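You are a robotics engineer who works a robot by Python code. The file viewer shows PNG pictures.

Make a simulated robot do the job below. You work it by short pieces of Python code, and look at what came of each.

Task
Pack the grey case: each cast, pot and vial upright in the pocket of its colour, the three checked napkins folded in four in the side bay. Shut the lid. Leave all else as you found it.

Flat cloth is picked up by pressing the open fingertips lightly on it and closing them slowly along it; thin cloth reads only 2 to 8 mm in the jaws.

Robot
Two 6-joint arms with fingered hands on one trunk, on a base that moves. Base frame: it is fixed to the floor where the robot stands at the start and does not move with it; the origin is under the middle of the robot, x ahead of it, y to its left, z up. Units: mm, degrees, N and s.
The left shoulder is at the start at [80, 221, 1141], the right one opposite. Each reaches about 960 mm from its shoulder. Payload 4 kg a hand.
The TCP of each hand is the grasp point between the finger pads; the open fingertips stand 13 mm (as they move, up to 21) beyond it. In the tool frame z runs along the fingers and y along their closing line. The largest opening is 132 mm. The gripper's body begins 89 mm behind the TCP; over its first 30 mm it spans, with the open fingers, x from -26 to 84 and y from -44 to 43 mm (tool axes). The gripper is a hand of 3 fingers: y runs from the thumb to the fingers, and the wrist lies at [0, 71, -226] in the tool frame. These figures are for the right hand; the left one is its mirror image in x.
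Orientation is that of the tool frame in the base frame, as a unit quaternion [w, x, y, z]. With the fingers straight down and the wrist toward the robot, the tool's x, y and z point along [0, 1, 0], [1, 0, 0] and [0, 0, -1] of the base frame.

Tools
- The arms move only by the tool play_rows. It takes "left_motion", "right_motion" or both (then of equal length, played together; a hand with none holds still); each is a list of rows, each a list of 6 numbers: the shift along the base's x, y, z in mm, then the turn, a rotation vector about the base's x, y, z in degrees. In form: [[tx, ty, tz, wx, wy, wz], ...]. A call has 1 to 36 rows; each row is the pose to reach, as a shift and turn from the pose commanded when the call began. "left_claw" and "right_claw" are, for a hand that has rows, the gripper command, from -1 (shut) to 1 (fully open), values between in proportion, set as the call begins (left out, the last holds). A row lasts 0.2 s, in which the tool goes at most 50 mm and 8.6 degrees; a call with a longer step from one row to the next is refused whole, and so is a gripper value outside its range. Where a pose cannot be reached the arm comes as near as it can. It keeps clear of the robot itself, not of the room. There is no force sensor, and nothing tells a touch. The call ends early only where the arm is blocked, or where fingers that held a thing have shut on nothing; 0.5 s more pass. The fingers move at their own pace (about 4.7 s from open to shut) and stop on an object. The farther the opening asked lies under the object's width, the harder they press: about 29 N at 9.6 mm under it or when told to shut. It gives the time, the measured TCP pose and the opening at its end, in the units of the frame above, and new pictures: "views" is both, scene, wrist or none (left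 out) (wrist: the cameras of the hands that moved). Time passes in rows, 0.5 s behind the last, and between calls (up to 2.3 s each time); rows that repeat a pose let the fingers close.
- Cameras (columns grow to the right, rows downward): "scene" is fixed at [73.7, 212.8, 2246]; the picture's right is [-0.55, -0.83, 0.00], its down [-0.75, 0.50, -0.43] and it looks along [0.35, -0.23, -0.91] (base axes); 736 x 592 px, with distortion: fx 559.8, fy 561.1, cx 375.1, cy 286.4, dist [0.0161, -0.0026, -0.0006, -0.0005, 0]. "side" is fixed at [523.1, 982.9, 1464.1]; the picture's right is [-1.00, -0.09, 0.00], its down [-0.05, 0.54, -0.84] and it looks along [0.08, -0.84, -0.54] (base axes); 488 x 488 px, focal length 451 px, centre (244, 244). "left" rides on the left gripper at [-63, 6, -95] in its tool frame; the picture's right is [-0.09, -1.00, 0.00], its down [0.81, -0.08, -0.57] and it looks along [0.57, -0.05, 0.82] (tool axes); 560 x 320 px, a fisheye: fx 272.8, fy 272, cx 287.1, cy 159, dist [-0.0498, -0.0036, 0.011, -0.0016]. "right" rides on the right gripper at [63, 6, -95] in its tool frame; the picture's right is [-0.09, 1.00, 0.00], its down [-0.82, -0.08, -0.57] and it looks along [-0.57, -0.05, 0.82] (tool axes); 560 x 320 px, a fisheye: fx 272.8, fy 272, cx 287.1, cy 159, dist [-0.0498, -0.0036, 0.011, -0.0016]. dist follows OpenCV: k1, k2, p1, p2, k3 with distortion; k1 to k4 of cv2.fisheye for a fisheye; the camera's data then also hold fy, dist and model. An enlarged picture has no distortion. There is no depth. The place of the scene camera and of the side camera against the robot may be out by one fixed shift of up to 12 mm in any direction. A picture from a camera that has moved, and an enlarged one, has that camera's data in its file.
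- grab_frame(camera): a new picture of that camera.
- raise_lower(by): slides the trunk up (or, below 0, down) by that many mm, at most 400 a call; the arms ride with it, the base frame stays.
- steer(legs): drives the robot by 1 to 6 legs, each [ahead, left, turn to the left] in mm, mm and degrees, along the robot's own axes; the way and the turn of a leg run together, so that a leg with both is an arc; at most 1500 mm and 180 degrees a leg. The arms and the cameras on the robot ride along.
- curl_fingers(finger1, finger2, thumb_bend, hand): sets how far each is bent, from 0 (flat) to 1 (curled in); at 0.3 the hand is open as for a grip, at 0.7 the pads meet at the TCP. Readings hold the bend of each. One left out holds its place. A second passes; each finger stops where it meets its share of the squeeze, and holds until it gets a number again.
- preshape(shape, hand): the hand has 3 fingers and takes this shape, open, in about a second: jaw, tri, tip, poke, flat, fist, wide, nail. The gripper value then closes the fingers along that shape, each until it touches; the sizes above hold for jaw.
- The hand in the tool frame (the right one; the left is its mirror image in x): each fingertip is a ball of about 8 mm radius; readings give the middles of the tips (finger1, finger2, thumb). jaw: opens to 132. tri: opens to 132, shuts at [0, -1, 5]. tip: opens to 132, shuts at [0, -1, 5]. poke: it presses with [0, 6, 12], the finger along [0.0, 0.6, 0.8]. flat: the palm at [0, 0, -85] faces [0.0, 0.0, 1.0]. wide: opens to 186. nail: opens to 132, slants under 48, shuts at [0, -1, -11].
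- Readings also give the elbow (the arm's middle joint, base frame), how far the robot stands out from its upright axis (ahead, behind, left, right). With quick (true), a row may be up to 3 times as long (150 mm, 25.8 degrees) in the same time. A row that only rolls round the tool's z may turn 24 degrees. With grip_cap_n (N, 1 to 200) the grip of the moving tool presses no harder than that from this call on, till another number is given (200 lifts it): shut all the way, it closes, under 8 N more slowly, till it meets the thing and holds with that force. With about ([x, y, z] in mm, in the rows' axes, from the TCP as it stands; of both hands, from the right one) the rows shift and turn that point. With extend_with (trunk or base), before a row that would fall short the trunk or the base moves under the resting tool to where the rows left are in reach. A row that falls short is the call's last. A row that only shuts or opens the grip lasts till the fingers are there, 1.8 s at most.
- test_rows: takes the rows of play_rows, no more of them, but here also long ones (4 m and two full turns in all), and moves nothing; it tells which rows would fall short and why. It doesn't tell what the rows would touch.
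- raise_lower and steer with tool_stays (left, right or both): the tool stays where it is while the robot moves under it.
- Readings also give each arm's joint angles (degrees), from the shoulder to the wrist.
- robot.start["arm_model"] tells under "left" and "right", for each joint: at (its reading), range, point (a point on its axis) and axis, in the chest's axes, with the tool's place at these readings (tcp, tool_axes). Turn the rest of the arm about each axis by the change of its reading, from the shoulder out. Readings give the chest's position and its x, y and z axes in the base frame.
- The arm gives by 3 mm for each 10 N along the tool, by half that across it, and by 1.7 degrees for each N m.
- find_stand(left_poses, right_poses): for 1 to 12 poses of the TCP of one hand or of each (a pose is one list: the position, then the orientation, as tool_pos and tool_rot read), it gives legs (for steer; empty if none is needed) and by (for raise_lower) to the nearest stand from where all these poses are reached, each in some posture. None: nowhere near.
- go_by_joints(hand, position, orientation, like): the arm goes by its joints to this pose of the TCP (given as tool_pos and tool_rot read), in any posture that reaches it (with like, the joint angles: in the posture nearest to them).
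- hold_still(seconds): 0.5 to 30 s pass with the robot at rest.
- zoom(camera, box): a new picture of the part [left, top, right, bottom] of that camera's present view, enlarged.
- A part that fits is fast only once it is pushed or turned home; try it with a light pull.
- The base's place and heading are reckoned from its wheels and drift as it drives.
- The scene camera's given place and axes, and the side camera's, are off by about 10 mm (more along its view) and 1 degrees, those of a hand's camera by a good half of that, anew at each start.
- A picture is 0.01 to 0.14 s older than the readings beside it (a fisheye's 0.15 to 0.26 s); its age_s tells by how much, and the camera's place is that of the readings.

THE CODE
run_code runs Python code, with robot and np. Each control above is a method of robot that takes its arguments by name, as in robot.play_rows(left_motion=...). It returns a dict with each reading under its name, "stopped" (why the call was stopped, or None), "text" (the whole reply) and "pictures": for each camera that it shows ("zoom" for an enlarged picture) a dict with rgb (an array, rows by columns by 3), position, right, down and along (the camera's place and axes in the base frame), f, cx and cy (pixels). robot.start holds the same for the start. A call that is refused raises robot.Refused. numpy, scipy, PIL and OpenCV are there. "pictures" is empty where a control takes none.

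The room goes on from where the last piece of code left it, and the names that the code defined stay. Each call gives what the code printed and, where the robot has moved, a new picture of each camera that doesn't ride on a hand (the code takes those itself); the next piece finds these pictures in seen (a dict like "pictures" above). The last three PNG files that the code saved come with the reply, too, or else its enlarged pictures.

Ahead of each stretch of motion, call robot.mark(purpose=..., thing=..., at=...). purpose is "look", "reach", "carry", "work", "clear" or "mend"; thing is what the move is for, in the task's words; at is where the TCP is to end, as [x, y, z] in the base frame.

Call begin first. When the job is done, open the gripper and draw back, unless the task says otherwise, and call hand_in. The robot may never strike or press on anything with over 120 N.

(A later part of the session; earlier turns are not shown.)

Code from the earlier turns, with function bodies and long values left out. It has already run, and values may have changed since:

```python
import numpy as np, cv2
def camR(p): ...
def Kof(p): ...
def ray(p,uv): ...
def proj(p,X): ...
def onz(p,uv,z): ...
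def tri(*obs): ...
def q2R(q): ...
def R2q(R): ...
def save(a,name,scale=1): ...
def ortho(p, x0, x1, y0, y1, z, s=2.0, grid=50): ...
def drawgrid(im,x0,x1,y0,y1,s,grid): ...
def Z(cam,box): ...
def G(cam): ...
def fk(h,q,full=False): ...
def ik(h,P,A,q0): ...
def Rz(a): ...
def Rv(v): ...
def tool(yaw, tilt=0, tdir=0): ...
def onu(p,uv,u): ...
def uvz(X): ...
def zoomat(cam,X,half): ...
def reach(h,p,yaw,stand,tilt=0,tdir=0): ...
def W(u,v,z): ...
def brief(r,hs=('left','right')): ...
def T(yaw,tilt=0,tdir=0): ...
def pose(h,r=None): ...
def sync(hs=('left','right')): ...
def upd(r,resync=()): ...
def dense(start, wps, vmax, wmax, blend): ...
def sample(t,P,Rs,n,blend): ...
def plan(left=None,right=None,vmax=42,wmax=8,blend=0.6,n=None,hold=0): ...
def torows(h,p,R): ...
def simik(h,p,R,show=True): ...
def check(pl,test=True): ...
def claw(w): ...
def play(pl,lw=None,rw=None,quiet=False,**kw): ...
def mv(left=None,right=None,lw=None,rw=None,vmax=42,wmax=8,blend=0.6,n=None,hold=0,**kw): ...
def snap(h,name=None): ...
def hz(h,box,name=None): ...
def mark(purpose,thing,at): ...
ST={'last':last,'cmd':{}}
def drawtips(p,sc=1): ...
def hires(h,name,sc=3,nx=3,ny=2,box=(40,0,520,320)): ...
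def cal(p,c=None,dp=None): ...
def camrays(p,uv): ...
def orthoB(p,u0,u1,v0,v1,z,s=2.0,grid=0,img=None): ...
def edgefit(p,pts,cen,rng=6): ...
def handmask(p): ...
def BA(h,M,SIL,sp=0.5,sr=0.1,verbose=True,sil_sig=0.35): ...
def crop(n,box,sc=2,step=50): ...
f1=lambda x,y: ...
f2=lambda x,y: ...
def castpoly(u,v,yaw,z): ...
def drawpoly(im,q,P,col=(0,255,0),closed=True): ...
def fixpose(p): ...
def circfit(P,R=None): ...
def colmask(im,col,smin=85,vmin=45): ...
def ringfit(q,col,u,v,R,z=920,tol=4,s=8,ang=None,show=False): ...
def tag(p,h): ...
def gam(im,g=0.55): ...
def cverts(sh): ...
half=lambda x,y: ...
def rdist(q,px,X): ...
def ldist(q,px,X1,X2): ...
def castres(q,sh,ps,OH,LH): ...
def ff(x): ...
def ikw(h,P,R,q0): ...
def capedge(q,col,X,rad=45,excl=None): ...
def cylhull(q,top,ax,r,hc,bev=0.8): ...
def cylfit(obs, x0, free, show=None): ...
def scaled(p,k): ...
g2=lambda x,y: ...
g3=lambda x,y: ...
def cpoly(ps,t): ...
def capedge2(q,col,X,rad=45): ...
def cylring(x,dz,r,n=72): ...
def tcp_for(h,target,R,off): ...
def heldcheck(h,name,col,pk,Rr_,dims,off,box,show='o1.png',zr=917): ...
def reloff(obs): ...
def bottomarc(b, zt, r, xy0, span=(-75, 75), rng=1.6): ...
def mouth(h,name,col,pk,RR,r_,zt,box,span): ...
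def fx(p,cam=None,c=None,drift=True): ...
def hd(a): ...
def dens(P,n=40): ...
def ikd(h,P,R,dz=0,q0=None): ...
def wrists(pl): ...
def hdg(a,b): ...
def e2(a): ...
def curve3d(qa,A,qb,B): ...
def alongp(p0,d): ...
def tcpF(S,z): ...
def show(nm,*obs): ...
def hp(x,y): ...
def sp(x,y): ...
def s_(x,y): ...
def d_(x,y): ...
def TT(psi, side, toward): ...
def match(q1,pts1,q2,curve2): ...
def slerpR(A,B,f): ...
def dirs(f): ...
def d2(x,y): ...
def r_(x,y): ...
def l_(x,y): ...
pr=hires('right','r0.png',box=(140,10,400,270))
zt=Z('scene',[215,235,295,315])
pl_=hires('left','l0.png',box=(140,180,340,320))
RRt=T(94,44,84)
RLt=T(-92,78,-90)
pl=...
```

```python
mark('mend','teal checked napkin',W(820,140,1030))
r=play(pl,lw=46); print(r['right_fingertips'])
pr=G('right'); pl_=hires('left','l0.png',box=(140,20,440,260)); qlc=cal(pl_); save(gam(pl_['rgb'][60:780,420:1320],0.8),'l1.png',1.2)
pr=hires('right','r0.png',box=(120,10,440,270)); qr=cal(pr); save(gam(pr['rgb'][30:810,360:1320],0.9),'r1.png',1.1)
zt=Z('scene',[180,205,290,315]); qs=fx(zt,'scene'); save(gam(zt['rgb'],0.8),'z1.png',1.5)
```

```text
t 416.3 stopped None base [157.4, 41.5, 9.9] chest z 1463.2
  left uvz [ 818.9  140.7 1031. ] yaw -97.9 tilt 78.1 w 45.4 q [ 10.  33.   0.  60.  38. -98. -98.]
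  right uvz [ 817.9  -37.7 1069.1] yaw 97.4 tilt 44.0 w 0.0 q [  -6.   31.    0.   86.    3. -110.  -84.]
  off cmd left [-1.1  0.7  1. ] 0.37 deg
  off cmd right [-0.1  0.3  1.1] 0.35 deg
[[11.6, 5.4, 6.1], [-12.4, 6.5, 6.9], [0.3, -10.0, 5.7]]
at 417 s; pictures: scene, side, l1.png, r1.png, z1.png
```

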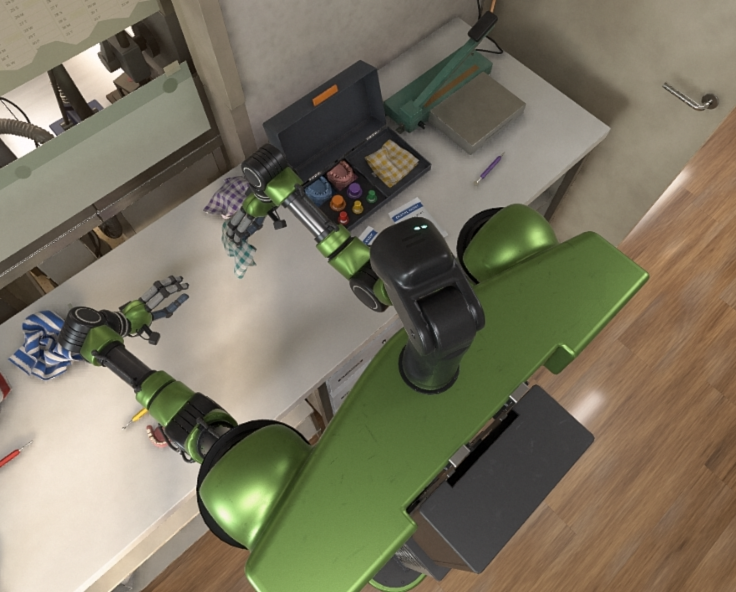

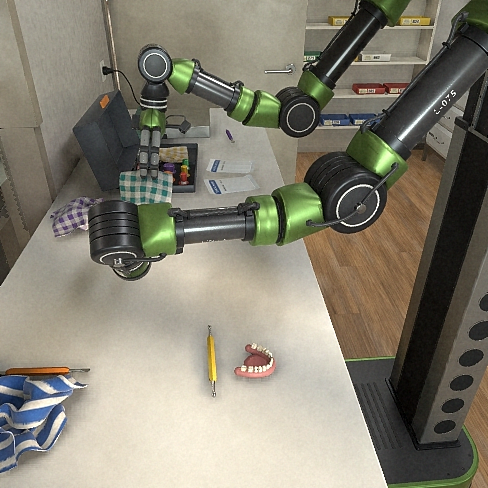

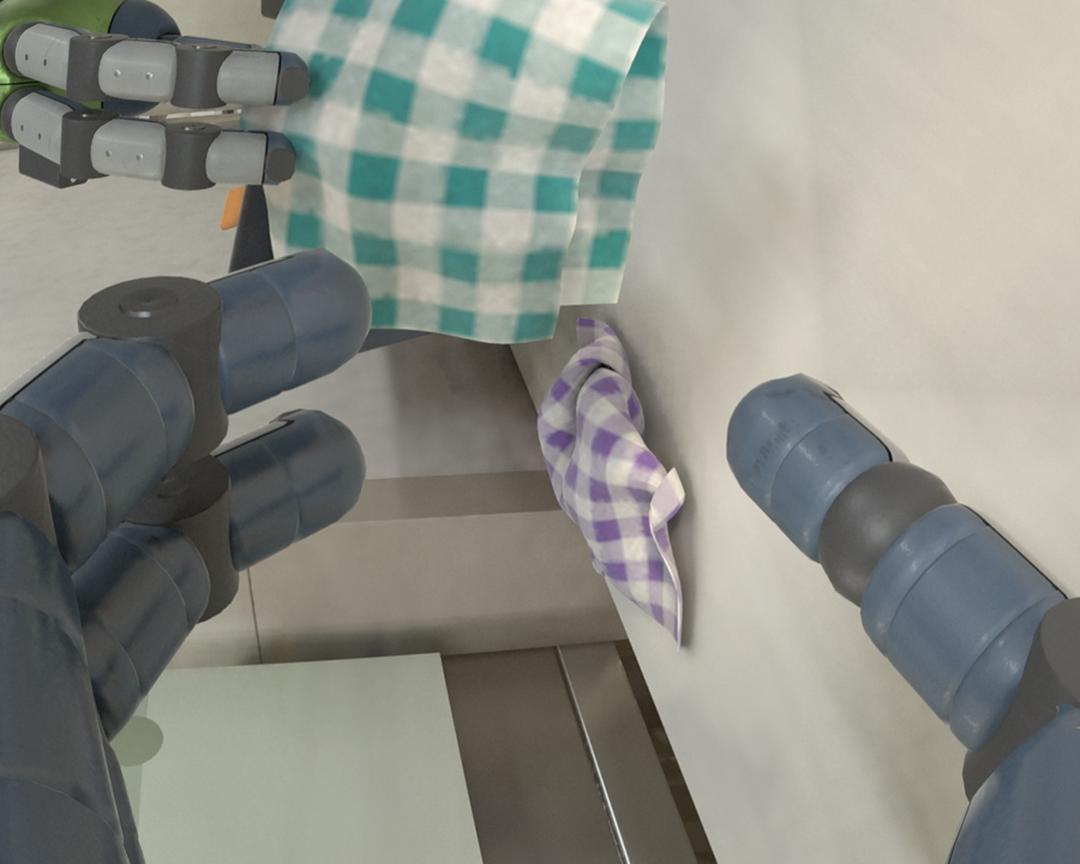

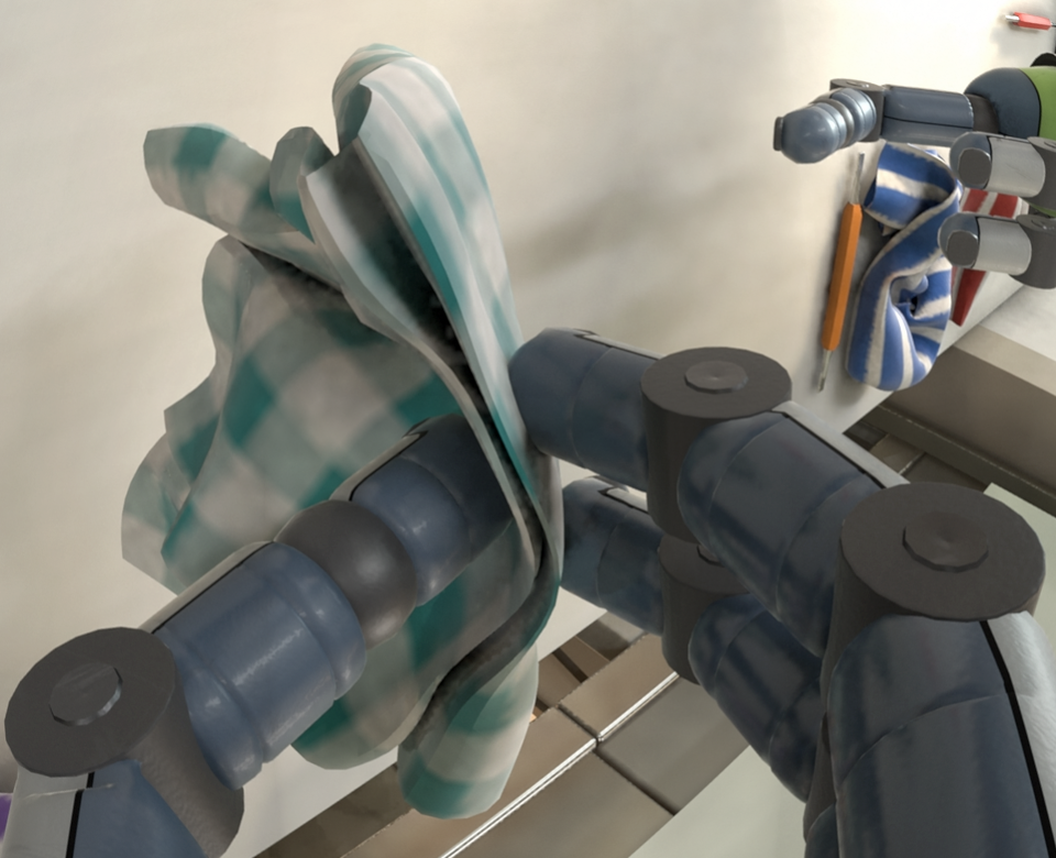

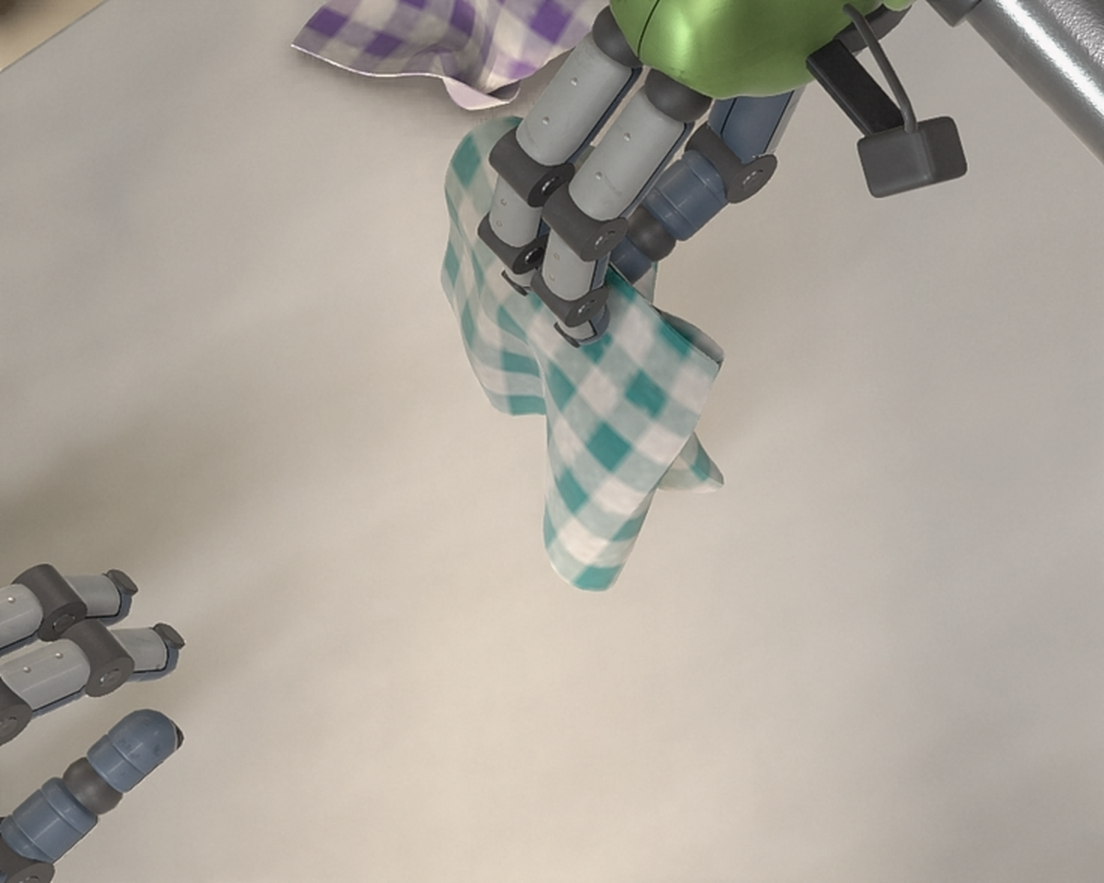

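```python
def l_(x,y): return (x/1.2+420,y/1.2+60)
def r_(x,y): return (x/1.1+360,y/1.1+30)
zd2=Z('side',[110,155,185,215]); qd2=fx(zd2,'side'); save(gam(zd2['rgb'],0.8),'z2.png',2)
for nm,a,b in [('near end',(597,578),(645,8)),('sq',(570,492),(505,42)),('sq',(608,443),(420,15)),('sq',(560,385),(388,95))]:
    X=tri((qs,s_(*a)),(qlc,l_(*b))); print(nm,uvz(X[0]),np.round(X[1],1))
print('top end edge')
El=[l_(*a) for a in [(553,337),(560,280),(575,220),(580,170),(612,105),(640,40),(665,5)]]
Es=[s_(*a) for a in [(443,280),(462,340),(490,400),(510,413),(545,414),(545,530),(570,578),(600,589)]]
_=match(qlc,El,qs,Es)
```

```text
near end [779.5   3.9 978.6] [0.1 0.1]
sq [ 791.6   -3.1 1011.3] [0.4 0.4]
sq [ 786.6  -18.5 1030.9] [0.7 0.7]
sq [ 808.7  -18.7 1038. ] [1.1 1.1]
top end edge
[884.3 -20.  986.6] [0.1 0.1]
[862.  -12.2 988.5] [0.2 0.2]
[842.8  -9.5 986.8] [0.1 0.1]
[829.7 -15.6 985.1] [0. 0.]
[806.3   2.5 983.8] [0.1 0.1]
[787.6   9.5 981. ] [0.2 0.2]
[778.2   4.9 973.9] [0.1 0.1]
at 417 s; pictures: z2.png
```

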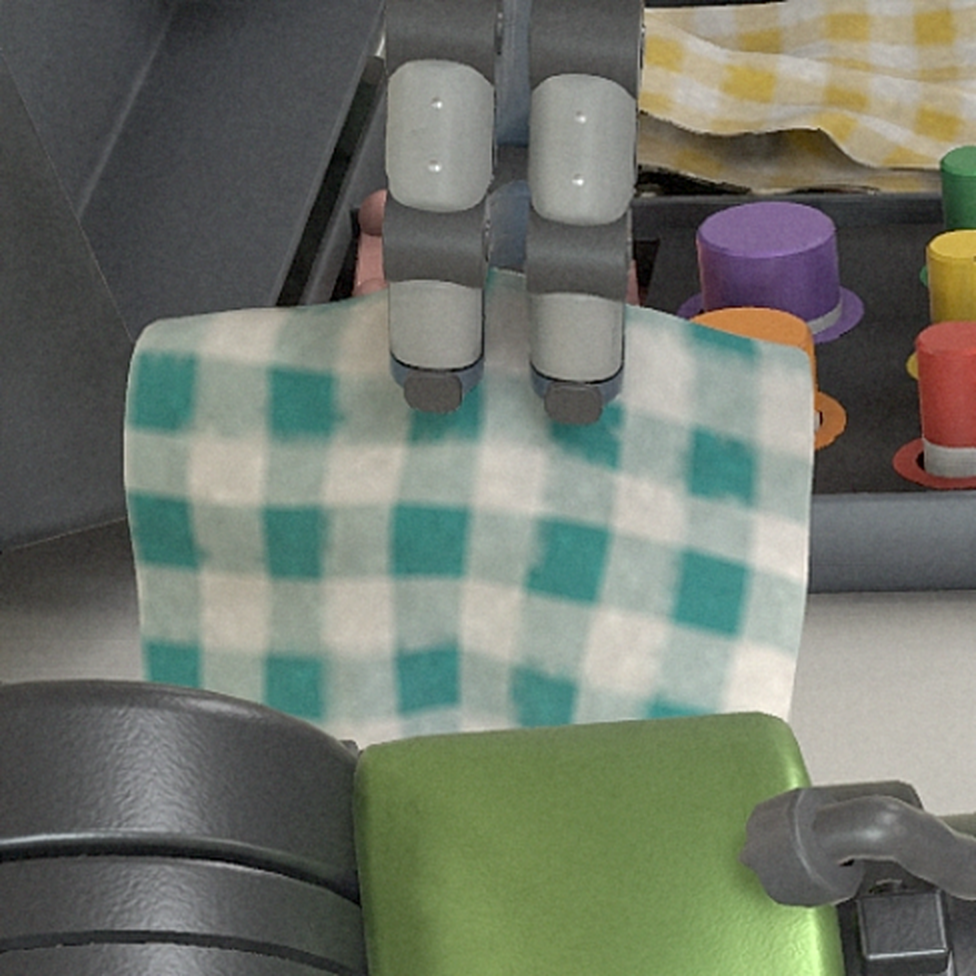

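```python
for P,R in [(W(830,-38,1160),T(100,45,70)),(W(840,-38,1160),T(100,50,75)),(W(840,-38,1160),T(100,60,80)),(W(840,-38,1150),T(100,70,85)),(W(850,-38,1150),T(97,80,90)),(W(850,-38,1130),T(97,90,90))]:
    print('R',ikd('right',P,R))
for P,R in [(W(840,-10,1070),T(-90,115,-90)),(W(840,-10,1070),T(-80,115,-80)),(W(840,-10,1100),T(-80,120,-80)),(W(840,-10,1100),T(-70,125,-70)),(W(840,0,1080),T(-85,100,-85))]:
    print('L',ikd('left',P,R), uvz(P+R@np.array([0,71,-226.])))
```

```text
R (array([  -7. ,   31.9,    0. ,   99.7,   -1.1, -110.8,  -85.4]), 4.978522804127174e-12)
R (array([  -4.3,   33.4,    0. ,   95.3,    6.5, -109.2,  -84.8]), 2.2602894290498746e-13)
R (array([  -0.4,   32.7,    0. ,   91.8,   19. , -106.2,  -83.9]), 8.439275766924398e-11)
R (array([   2.8,   32.7,    0. ,   84.7,   30.8, -102.7,  -85.3]), 7.957075581940488e-13)
R (array([   5. ,   37.1,    0. ,   71.3,   41.5, -102.3,  -86.7]), 4.2909516906228153e-13)
R (array([  6.5,  35.9,   0. ,  63.6,  50.8, -96. , -91.9]), 4.2565590319859735e-10)
L (array([  -2. ,   48.8,    0. ,   12.1,   77.3,  -80.7, -117.8]), 7.2517739146285285) [ 840.   224.8 1038.8]
L (array([  -2.5,   32.9,    0. ,   41.4,   78.3,  -74.8, -102.7]), 1.081694515657257e-11) [ 799.2  221.3 1038.8]
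L (array([  -2.8,   32.1,    0. ,   44.5,   82.9,  -75.9, -101.5]), 1.858602506751127e-12) [ 799.8  217.7 1048.5]
L (array([  -4.7,   25. ,    0. ,   52.6,   90.1,  -65.4, -101.4]), 4.972035130712725e-12) [ 762.8  202.2 1028.5]
L (array([ -1.1,  32.8,   0. ,  54. ,  60.1, -83.5, -90.1]), 3.0160582800619697e-13) [ 819.5  234.  1110.7]
at 417 s; pictures: none, as the robot has not moved
```

```python
RRt=T(96,70,86); RLt=T(-80,112,-80)
pl=plan(right=[(W(838,-38,1150),RRt,20)],left=[(W(828,100,1045),RLt)])
check(pl)
r=play(pl,lw=40); print(r['right_fingertips'])
pl_=hires('left','l0.png',box=(100,0,440,260)); qlc=cal(pl_); save(gam(pl_['rgb'][0:780,300:1320],0.8),'l1.png',1.1)
zt=Z('scene',[165,180,275,290]); qs=fx(zt,'scene'); save(gam(zt['rgb'],0.8),'z1.png',1.5)
zd2=Z('side',[90,115,180,205]); qd2=fx(zd2,'side'); save(gam(zd2['rgb'],0.8),'z2.png',2)
```

```text
left rows 5 maxerr 0 at 2 min [   9.   32.    0.   39.   45.  -94. -107.] max [ 11.  33.   0.  56.  73. -84. -99.] end [   9.   33.    0.   39.   73.  -84. -107.]
right rows 5 maxerr 0 at 2 min [  -4.   31.    0.   83.    9. -109.  -84.] max [   3.   34.    0.   86.   31. -106.  -83.] end [   3.   34.    0.   83.   31. -106.  -83.]
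every row is in reach
left fingertips at the last pose, as now bent (base frame): [[786.0, 236.0, 1076.0], [809.0, 243.0, 1076.0], [805.0, 217.0, 1018.0]]
right fingertips at the last pose, as now bent (base frame): [[820.0, 104.0, 1152.0], [843.0, 108.0, 1157.0], [835.0, 99.0, 1139.0]]
t 419.0 stopped None base [157.4, 41.5, 9.9] chest z 1465.7
  left uvz [ 827.4  100.3 1045. ] yaw 99.7 tilt 112.1 w 40.0 q [   9.   33.    0.   38.   73.  -84. -108.]
  right uvz [ 837.7  -38.7 1151.1] yaw 112.5 tilt 70.0 w 0.0 q [   3.   34.    0.   84.   31. -106.  -82.]
  off cmd left [-0.6  0.3  0. ] 0.36 deg
  off cmd right [-0.3 -0.7  1.1] 0.31 deg
[[11.6, 5.4, 6.1], [-12.4, 6.5, 6.9], [0.3, -10.0, 5.7]]
at 419 s; pictures: scene, side, l1.png, z1.png, z2.png
```

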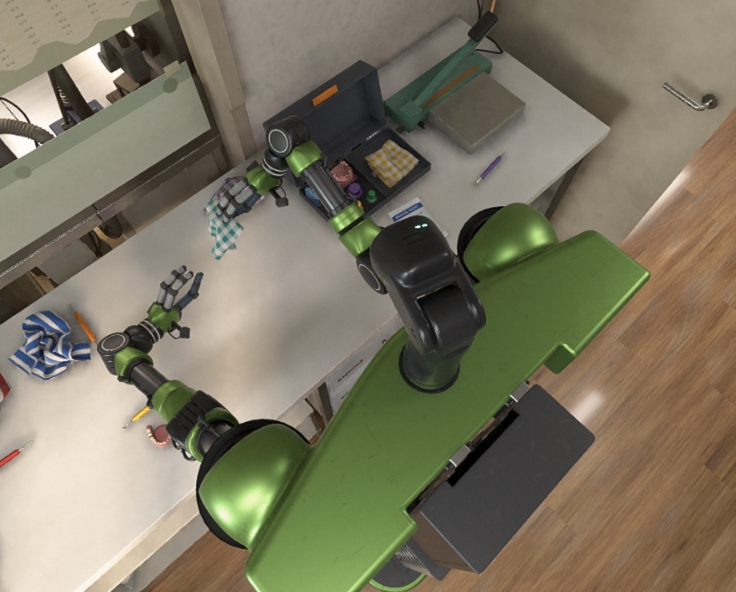

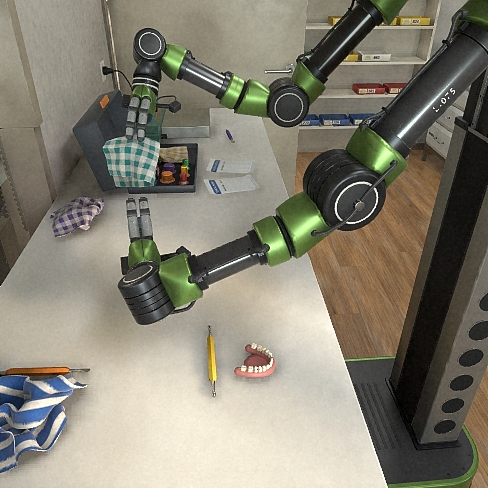

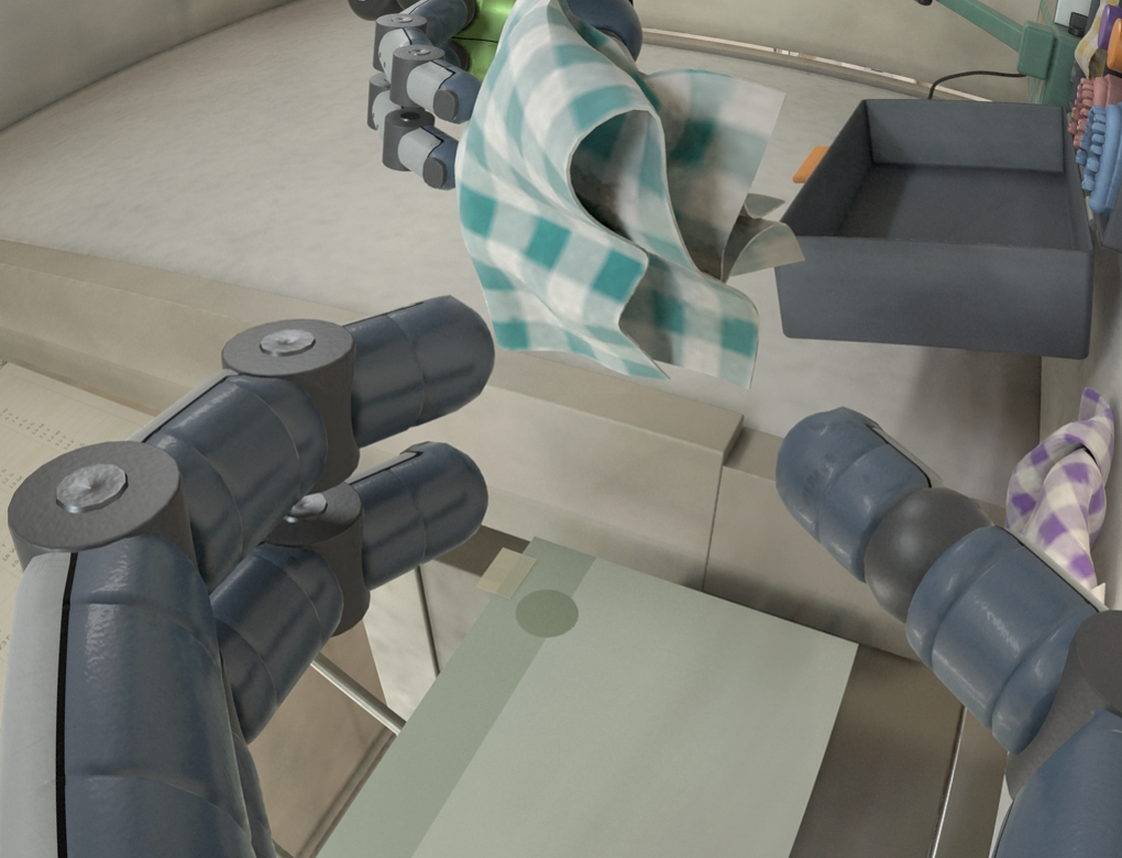

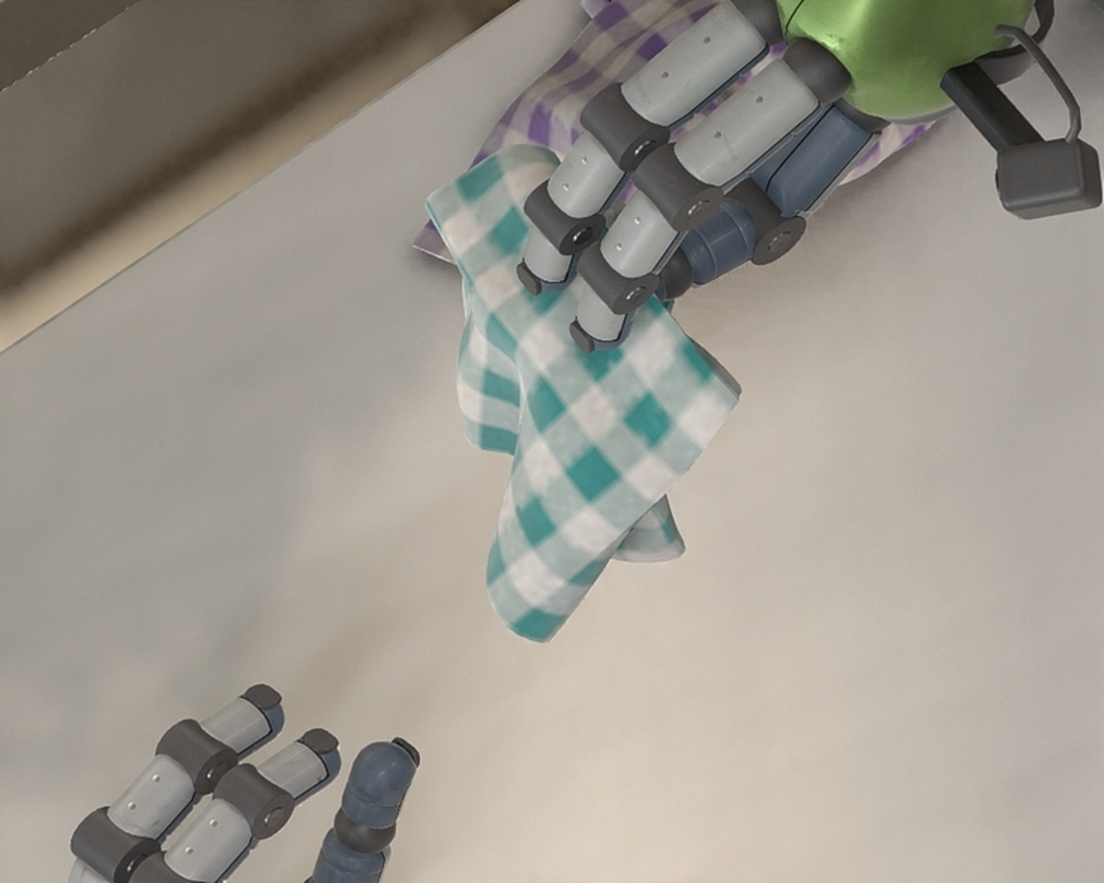

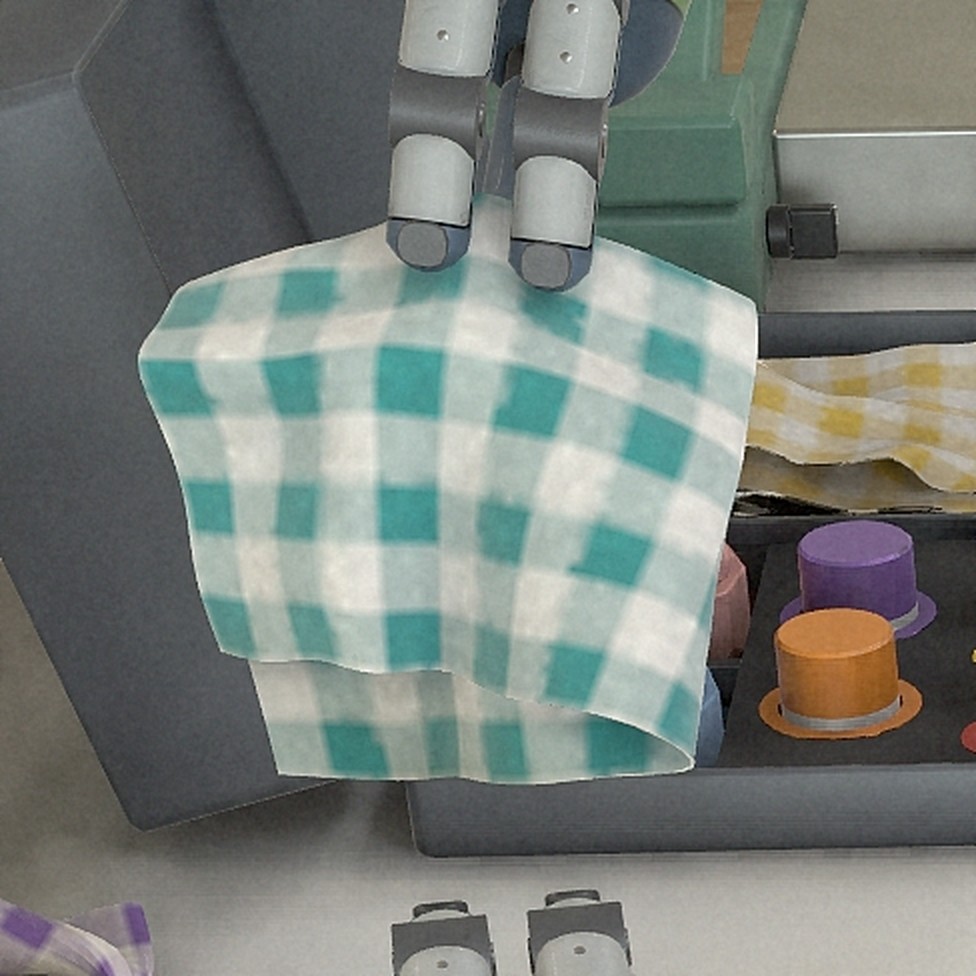

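```python
def l_(x,y): return (x/1.1+300,y/1.1)
print('T3',uvz(tri((qlc,l_(669,378)),(qd2,d_(219,652)))[0]),'C',uvz(tri((qlc,l_(752,388)),(qd2,d_(280,773)))[0]),'apex',uvz(tri((qlc,l_(640,111)),(qd2,d_(694,766)),(qs,s_(548,641)))[0]))
print('top edge')
Td=[d_(*a) for a in [(300,660),(380,670),(450,668),(520,695),(600,712)]]
Tl=[l_(*a) for a in [(669,378),(622,325),(630,295),(648,260),(620,235),(580,205),(570,165),(590,128),(640,111)]]
_=match(qd2,Td,qlc,Tl)
print('bottom edge')
Bd=[d_(*a) for a in [(360,779),(450,777),(520,783),(600,779)]]
Bl=[l_(*a) for a in [(752,388),(757,320),(740,290),(705,275),(675,220),(664,150),(655,118)]]
_=match(qd2,Bd,qlc,Bl)
for nm,a,b in [('sq',(415,640),(625,275)),('sq',(412,512),(548,243)),('sq',(412,377),(480,212))]:
    X=tri((qd2,d_(*a)),(qlc,l_(*b))); print(nm,uvz(X[0]),np.round(X[1],1))
print('other half apex',uvz(tri((qlc,l_(785,92)),(qs,s_(684,553)))[0]))
```

```text
T3 [ 896.1  -17.3 1077.8] C [ 887.7  -12.7 1053. ] apex [ 800.3   28.5 1072.4]
top edge
[ 876.9   -1.8 1082.6] [0.2 0.2]
[ 860.6    5.5 1083. ] [0. 0.]
[ 847.6    3.  1081.9] [0. 0.]
[ 831.7   22.2 1084.2] [0. 0.]
[ 815.2   34.8 1085.7] [0.1 0.1]
bottom edge
[ 870.9   -9.6 1053.2] [0.1 0.1]
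[ 850.7    3.2 1058.9] [0. 0.]
[ 834.4   19.7 1064.7] [0. 0.]
[ 817.9   26.4 1068.1] [0.1 0.1]
sq [ 855.     0.7 1086.4] [1.1 1.1]
sq [ 853.4   -4.7 1110.4] [1.4 1.4]
sq [ 851.2  -11.6 1134.8] [1.7 1.7]
other half apex [ 806.3  -22.6 1056.5]
at 419 s; pictures: none, as the robot has not moved
```

```python
RLt=T(-83,112,-83)
PG=W(852,-1,1098)
for t in ST['last']['left_fingertips']: print(uvz(PG+RLt@np.array(t)), uvz(W(852,6,1064)+RLt@np.array(t)))
pl=plan(left=[(W(848,40,1058),RLt,26),(W(852,4,1064),RLt,14),(PG,RLt,11)],blend=0.35); check(pl)
```

```text
[ 839.3    3.8 1125.6] [ 839.3   10.8 1091.6]
[ 862.8    6.1 1126.2] [ 862.8   13.1 1092.2]
[ 853.4  -14.9 1072.6] [ 853.4   -7.9 1038.6]
left rows 9 maxerr 0 at 4 min [  -1.   36.    0.   27.   73.  -83. -110.] max [  7.  41.   0.  43.  75. -78. -98.] end [ -1.  36.   0.  43.  74. -79. -98.]
every row is in reach
left fingertips at the last pose, as now bent (base frame): [[827.0, 139.0, 1127.0], [850.0, 146.0, 1126.0], [844.0, 123.0, 1073.0]]
at 419 s; pictures: scene, side
```

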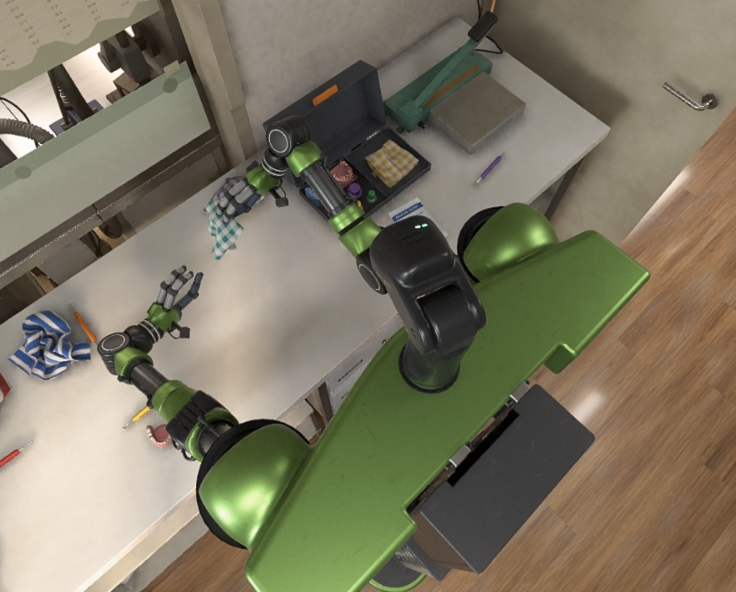

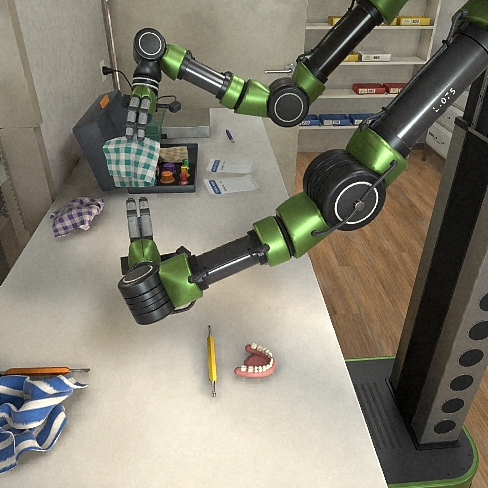

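```python
mark('reach','teal checked napkin',PG)
pl=plan(left=[(W(848,42,1062),RLt,24),(W(853,6,1069),RLt,13),(W(853,2,1084),RLt,8),(PG,RLt,8)],blend=0.35)
r=play(pl,lw=50)
pl_=hires('left','l0.png',box=(120,20,440,280)); qlc=cal(pl_); save(gam(pl_['rgb'][60:840,360:1320],0.8),'l1.png',1.1)
zd2=Z('side',[90,115,180,205]); qd2=fx(zd2,'side'); save(gam(zd2['rgb'],0.8),'z2.png',1.6)
```

```text
t 421.7 stopped None base [157.4, 41.5, 9.9] chest z 1465.7
  left uvz [ 850.9   -1.  1098.2] yaw 96.8 tilt 112.1 w 49.4 q [ -1.  35.   0.  45.  73. -80. -98.]
  off cmd left [-1.1  0.   0.2] 0.14 deg
at 422 s; pictures: scene, side, l1.png, z2.png
```

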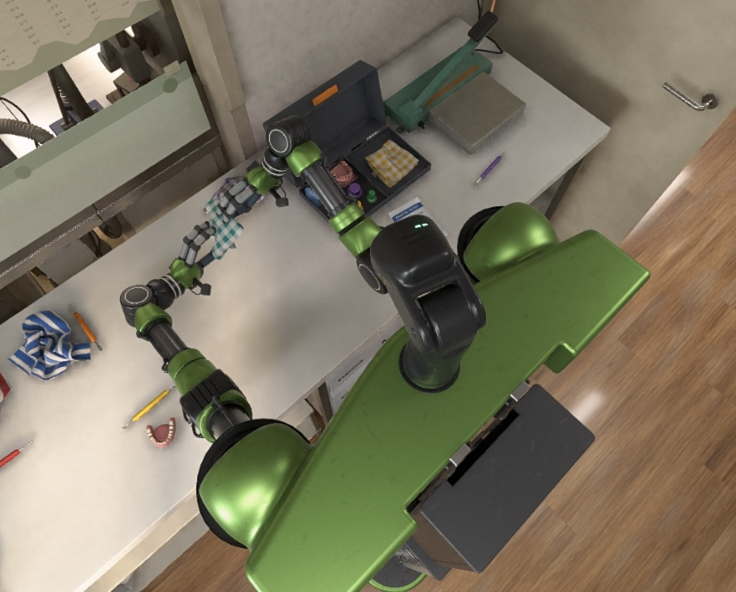

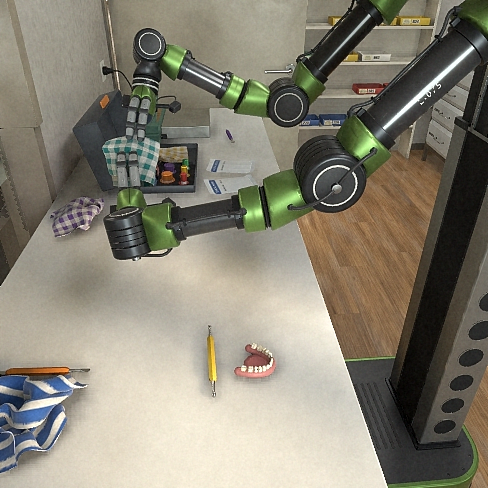

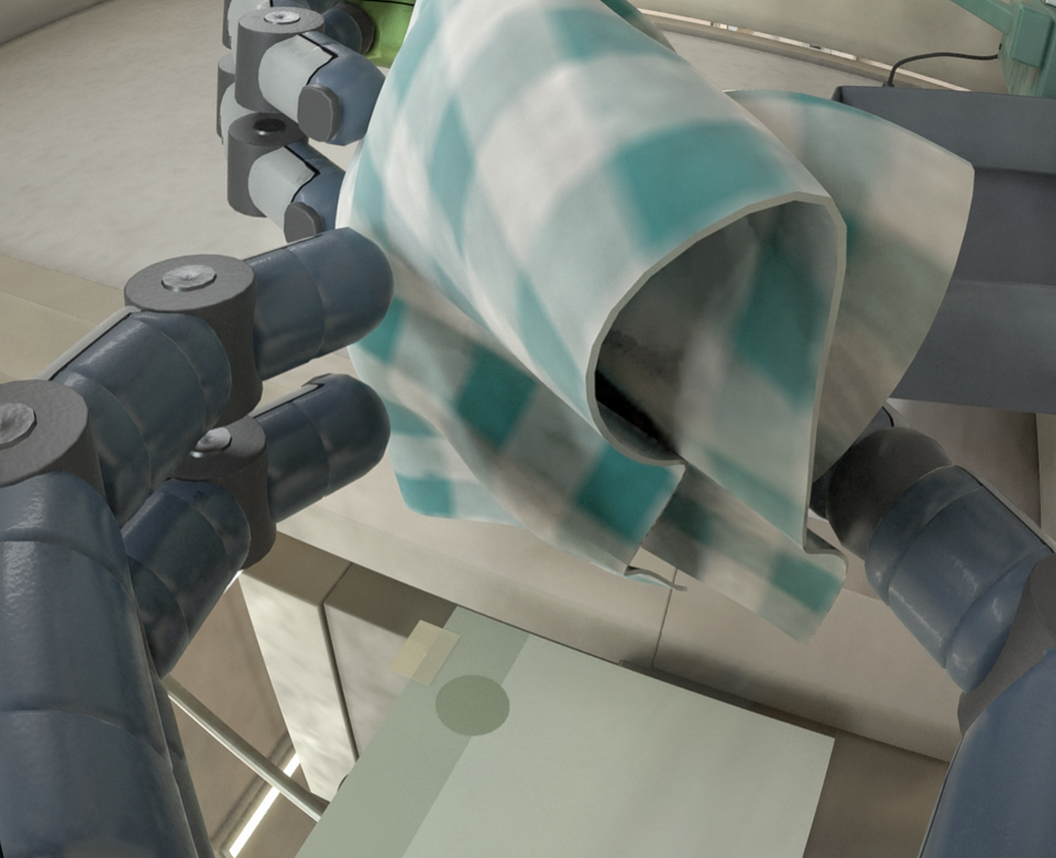

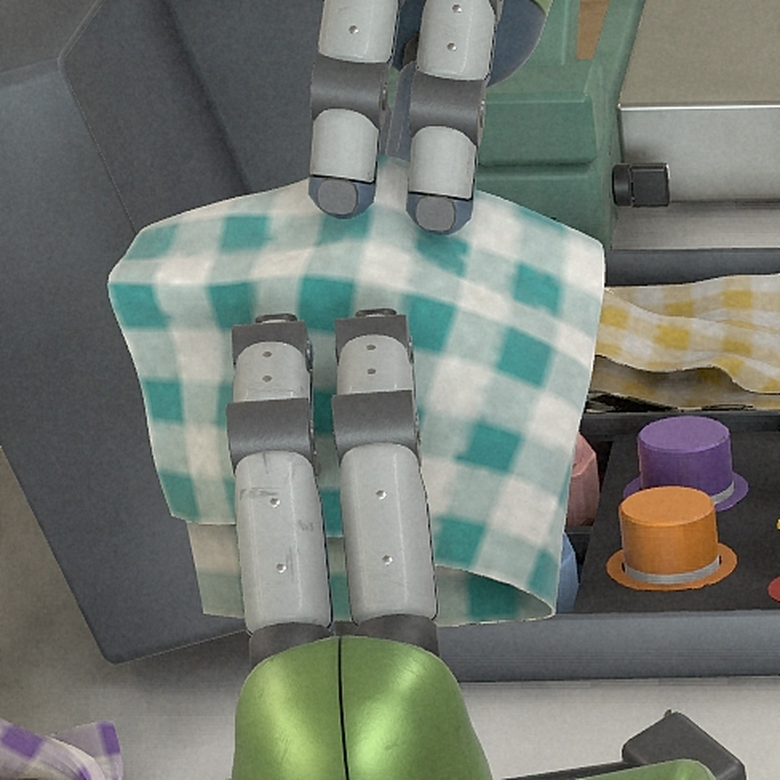

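```python
r=mv(left=[(W(852,-2,1103),RLt)],lw=0,n=2,hold=6,grip_cap_n=10); print(r['left_fingertips'])
pl_=hires('left','l0.png',box=(120,20,440,280)); qlc=cal(pl_); save(gam(pl_['rgb'][60:840,360:1320],0.8),'l1.png',1.1)
zd2=Z('side',[90,115,180,205]); qd2=fx(zd2,'side'); save(gam(zd2['rgb'],0.8),'z2.png',1.6)
```

```text
t 424.2 stopped None base [157.4, 41.5, 9.9] chest z 1465.7
  left uvz [ 851.3   -2.2 1103.7] yaw 96.8 tilt 112.1 w 0.0 q [ -1.  35.   0.  46.  73. -80. -97.]
  off cmd left [-0.7 -0.2  0.7] 0.14 deg
[[-12.4, 9.2, 7.4], [11.7, 8.2, 6.9], [0.0, -9.3, 6.2]]
at 425 s; pictures: scene, side, l1.png, z2.png
```

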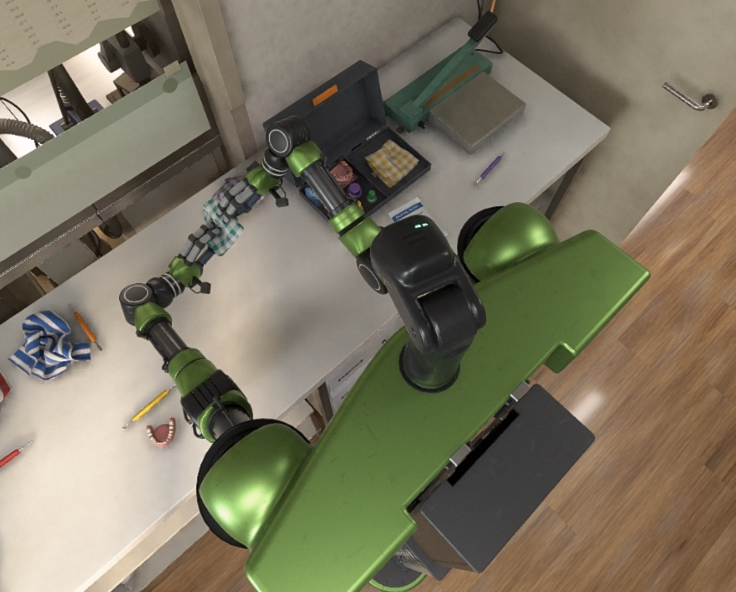

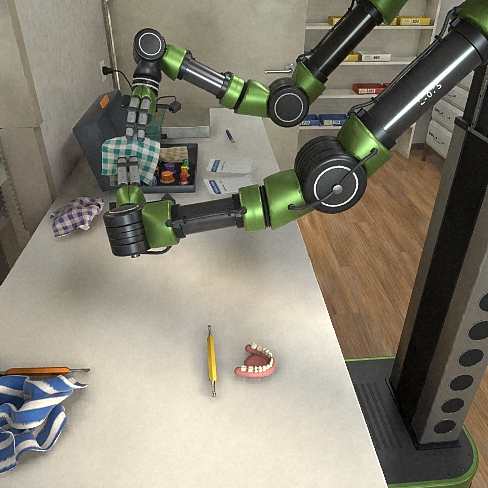

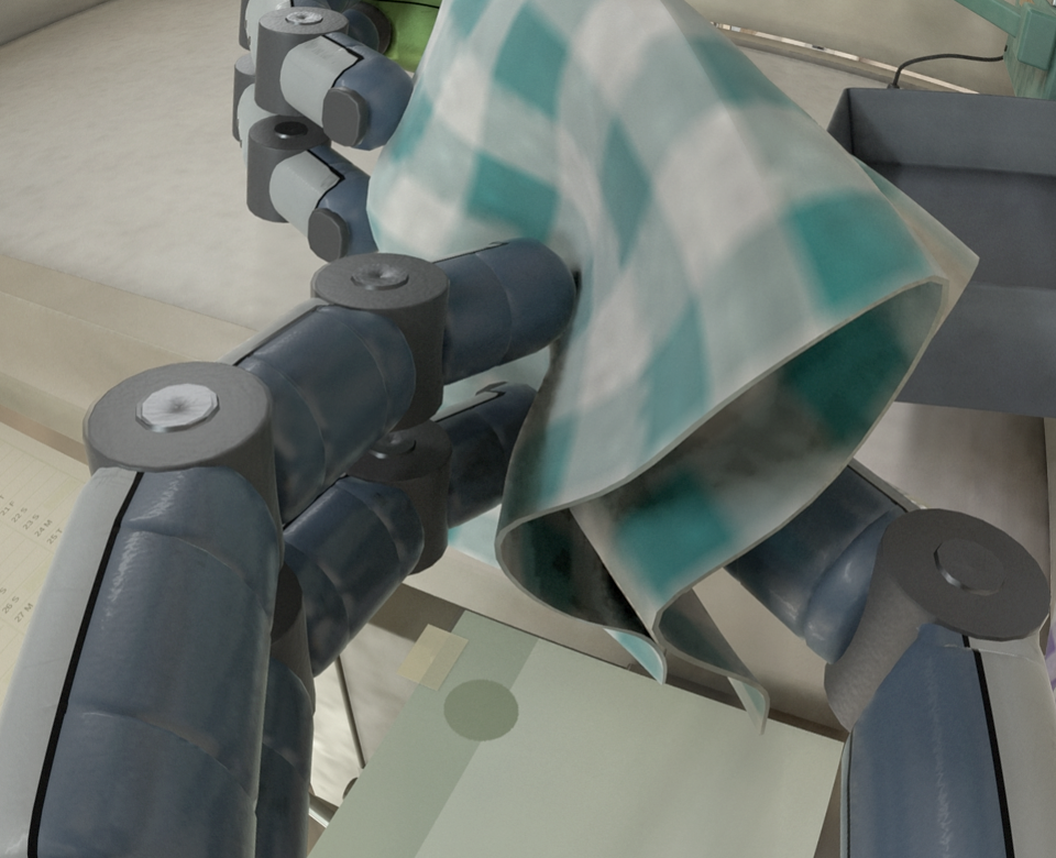

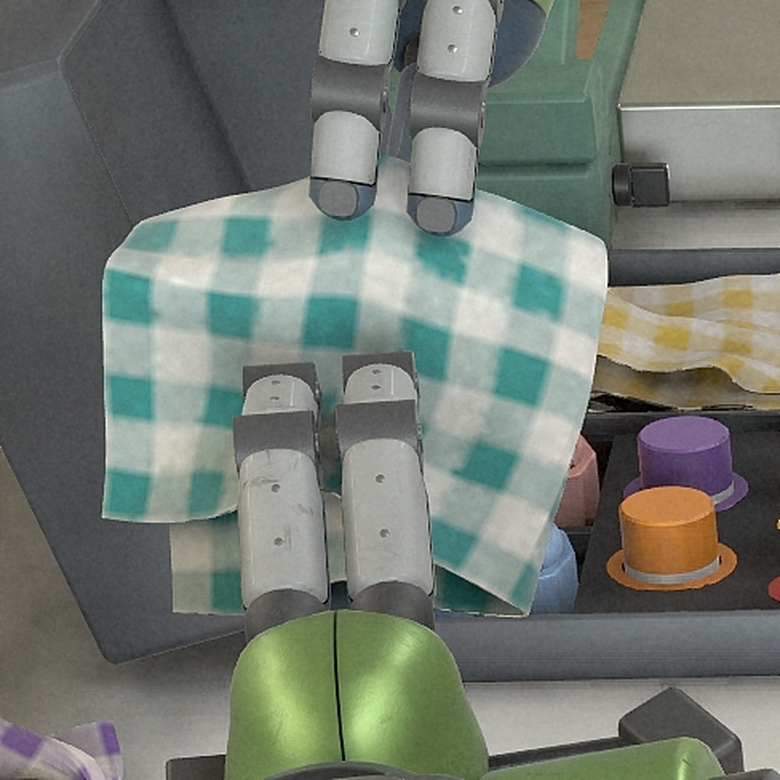

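```python
mark('mend','teal checked napkin',W(790,120,1150))
r=mv(right=[(W(838,-44,1152),RRt)],rw=36,n=2,hold=1)
RLv=T(-105,32,-68)
pl=plan(left=[(W(845,30,1125),T(-86,95,-83),22),(W(820,90,1150),T(-96,58,-76),25),(W(790,140,1150),RLv,25)],right=[(W(832,-110,1165),T(96,62,86),26),(W(790,-230,1090),T(100,30,70),35)])
check(pl); print(wrists(pl))
```

```text
t 425.9 stopped None base [157.4, 41.5, 9.9] chest z 1465.7
  right uvz [ 837.9  -44.8 1152.5] yaw 112.7 tilt 70.0 w 37.6 q [   4.   34.    0.   84.   31. -106.  -83.]
  off cmd right [-0.1 -0.8  0.5] 0.28 deg
left rows 11 maxerr 1 at 10 min [  -6.   29.    0.   57.  -13. -115. -100.] max [  2.  32.   0. 107.  64. -83. -79.] end [  -6.   29.    0.  107.  -13. -115. -100.]
right rows 11 maxerr 0 at 2 min [   5.   25.    0.   84.  -10. -115. -108.] max [   9.   36.    0.  101.   30. -108.  -84.] end [   9.   25.    0.  101.  -10. -109. -108.]
every row is in reach
left fingertips at the last pose, as now bent (base frame): [[745.0, 256.0, 1144.0], [768.0, 256.0, 1151.0], [759.0, 272.0, 1143.0]]
right fingertips at the last pose, as now bent (base frame): [[797.0, -78.0, 1094.0], [819.0, -72.0, 1100.0], [827.0, -120.0, 1075.0]]
[521. 531. 539. 543. 539. 531. 520. 509. 497. 483. 468.]
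at 427 s; pictures: scene, side
```

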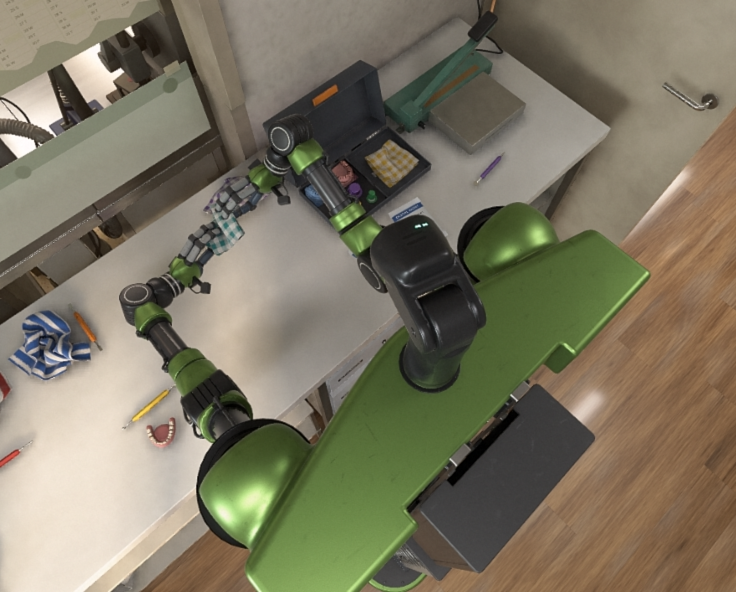

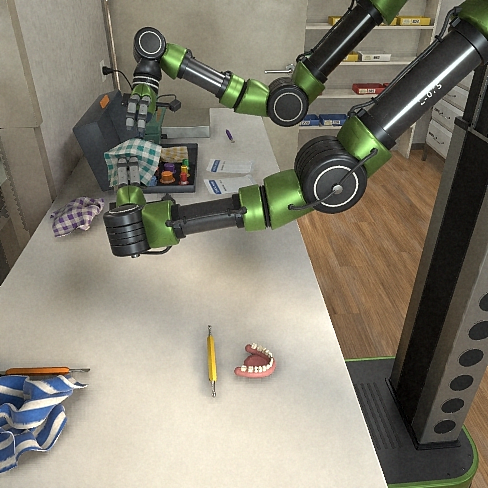

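```python
RLv=T(-97,48,-86)
pl=plan(left=[(W(845,30,1122),T(-86,95,-84),22),(W(835,100,1140),T(-92,68,-84),25),(W(822,165,1138),RLv,25)],right=[(W(832,-110,1165),T(96,62,86),26),(W(800,-230,1080),T(100,28,65),35)])
check(pl)
for P,R in [(W(815,140,1100),T(-97,40,-84)),(W(800,70,1068),T(-97,30,-82)),(W(785,10,1005),T(-95,20,-80)),(W(775,-40,930),T(-93,12,-85))]: print(ikd('left',P,R))
```

```text
left rows 9 maxerr 5 at 8 min [   0.   32.    0.   56.   10. -115.  -94.] max [  4.  36.   0.  87.  65. -83. -81.] end [   4.   36.    0.   87.   10. -115.  -94.]
right rows 9 maxerr 0 at 3 min [   5.   25.    0.   84.  -13. -114. -107.] max [   8.   36.    0.  100.   29. -106.  -84.] end [   7.   25.    0.  100.  -13. -106. -107.]
left hand would fall short: row 9 (row 9: joint 5 at its end (1 is at the shoulder); short by 9.0 mm and 3.0 degrees; the last pose is in reach with the trunk moved by 50.0 mm; with extend_with the robot looks for a place from which the rows are in reach)
left fingertips at the last pose, as now bent (base frame): [[772.0, 284.0, 1138.0], [796.0, 287.0, 1141.0], [784.0, 299.0, 1129.0]]
right fingertips at the last pose, as now bent (base frame): [[807.0, -76.0, 1083.0], [829.0, -70.0, 1089.0], [837.0, -119.0, 1066.0]]
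(array([  -1.5,   32.5,    0. ,   89.4,   -0.3, -113.4,  -93.2]), 4.8410185489626885e-09)
(array([ -13.1,   30.9,    0. ,   88.5,  -12.7, -112.9,  -87.4]), 3.067263138038911e-09)
(array([ -23.4,   31.4,    0. ,   77.7,  -22.5, -109.6,  -77.9]), 4.0065808812203996e-13)
(array([ -30.6,   37.6,    0. ,   54.4,  -26.3, -102.9,  -65.9]), 1.314758760477797e-11)
at 427 s; pictures: scene, side
```

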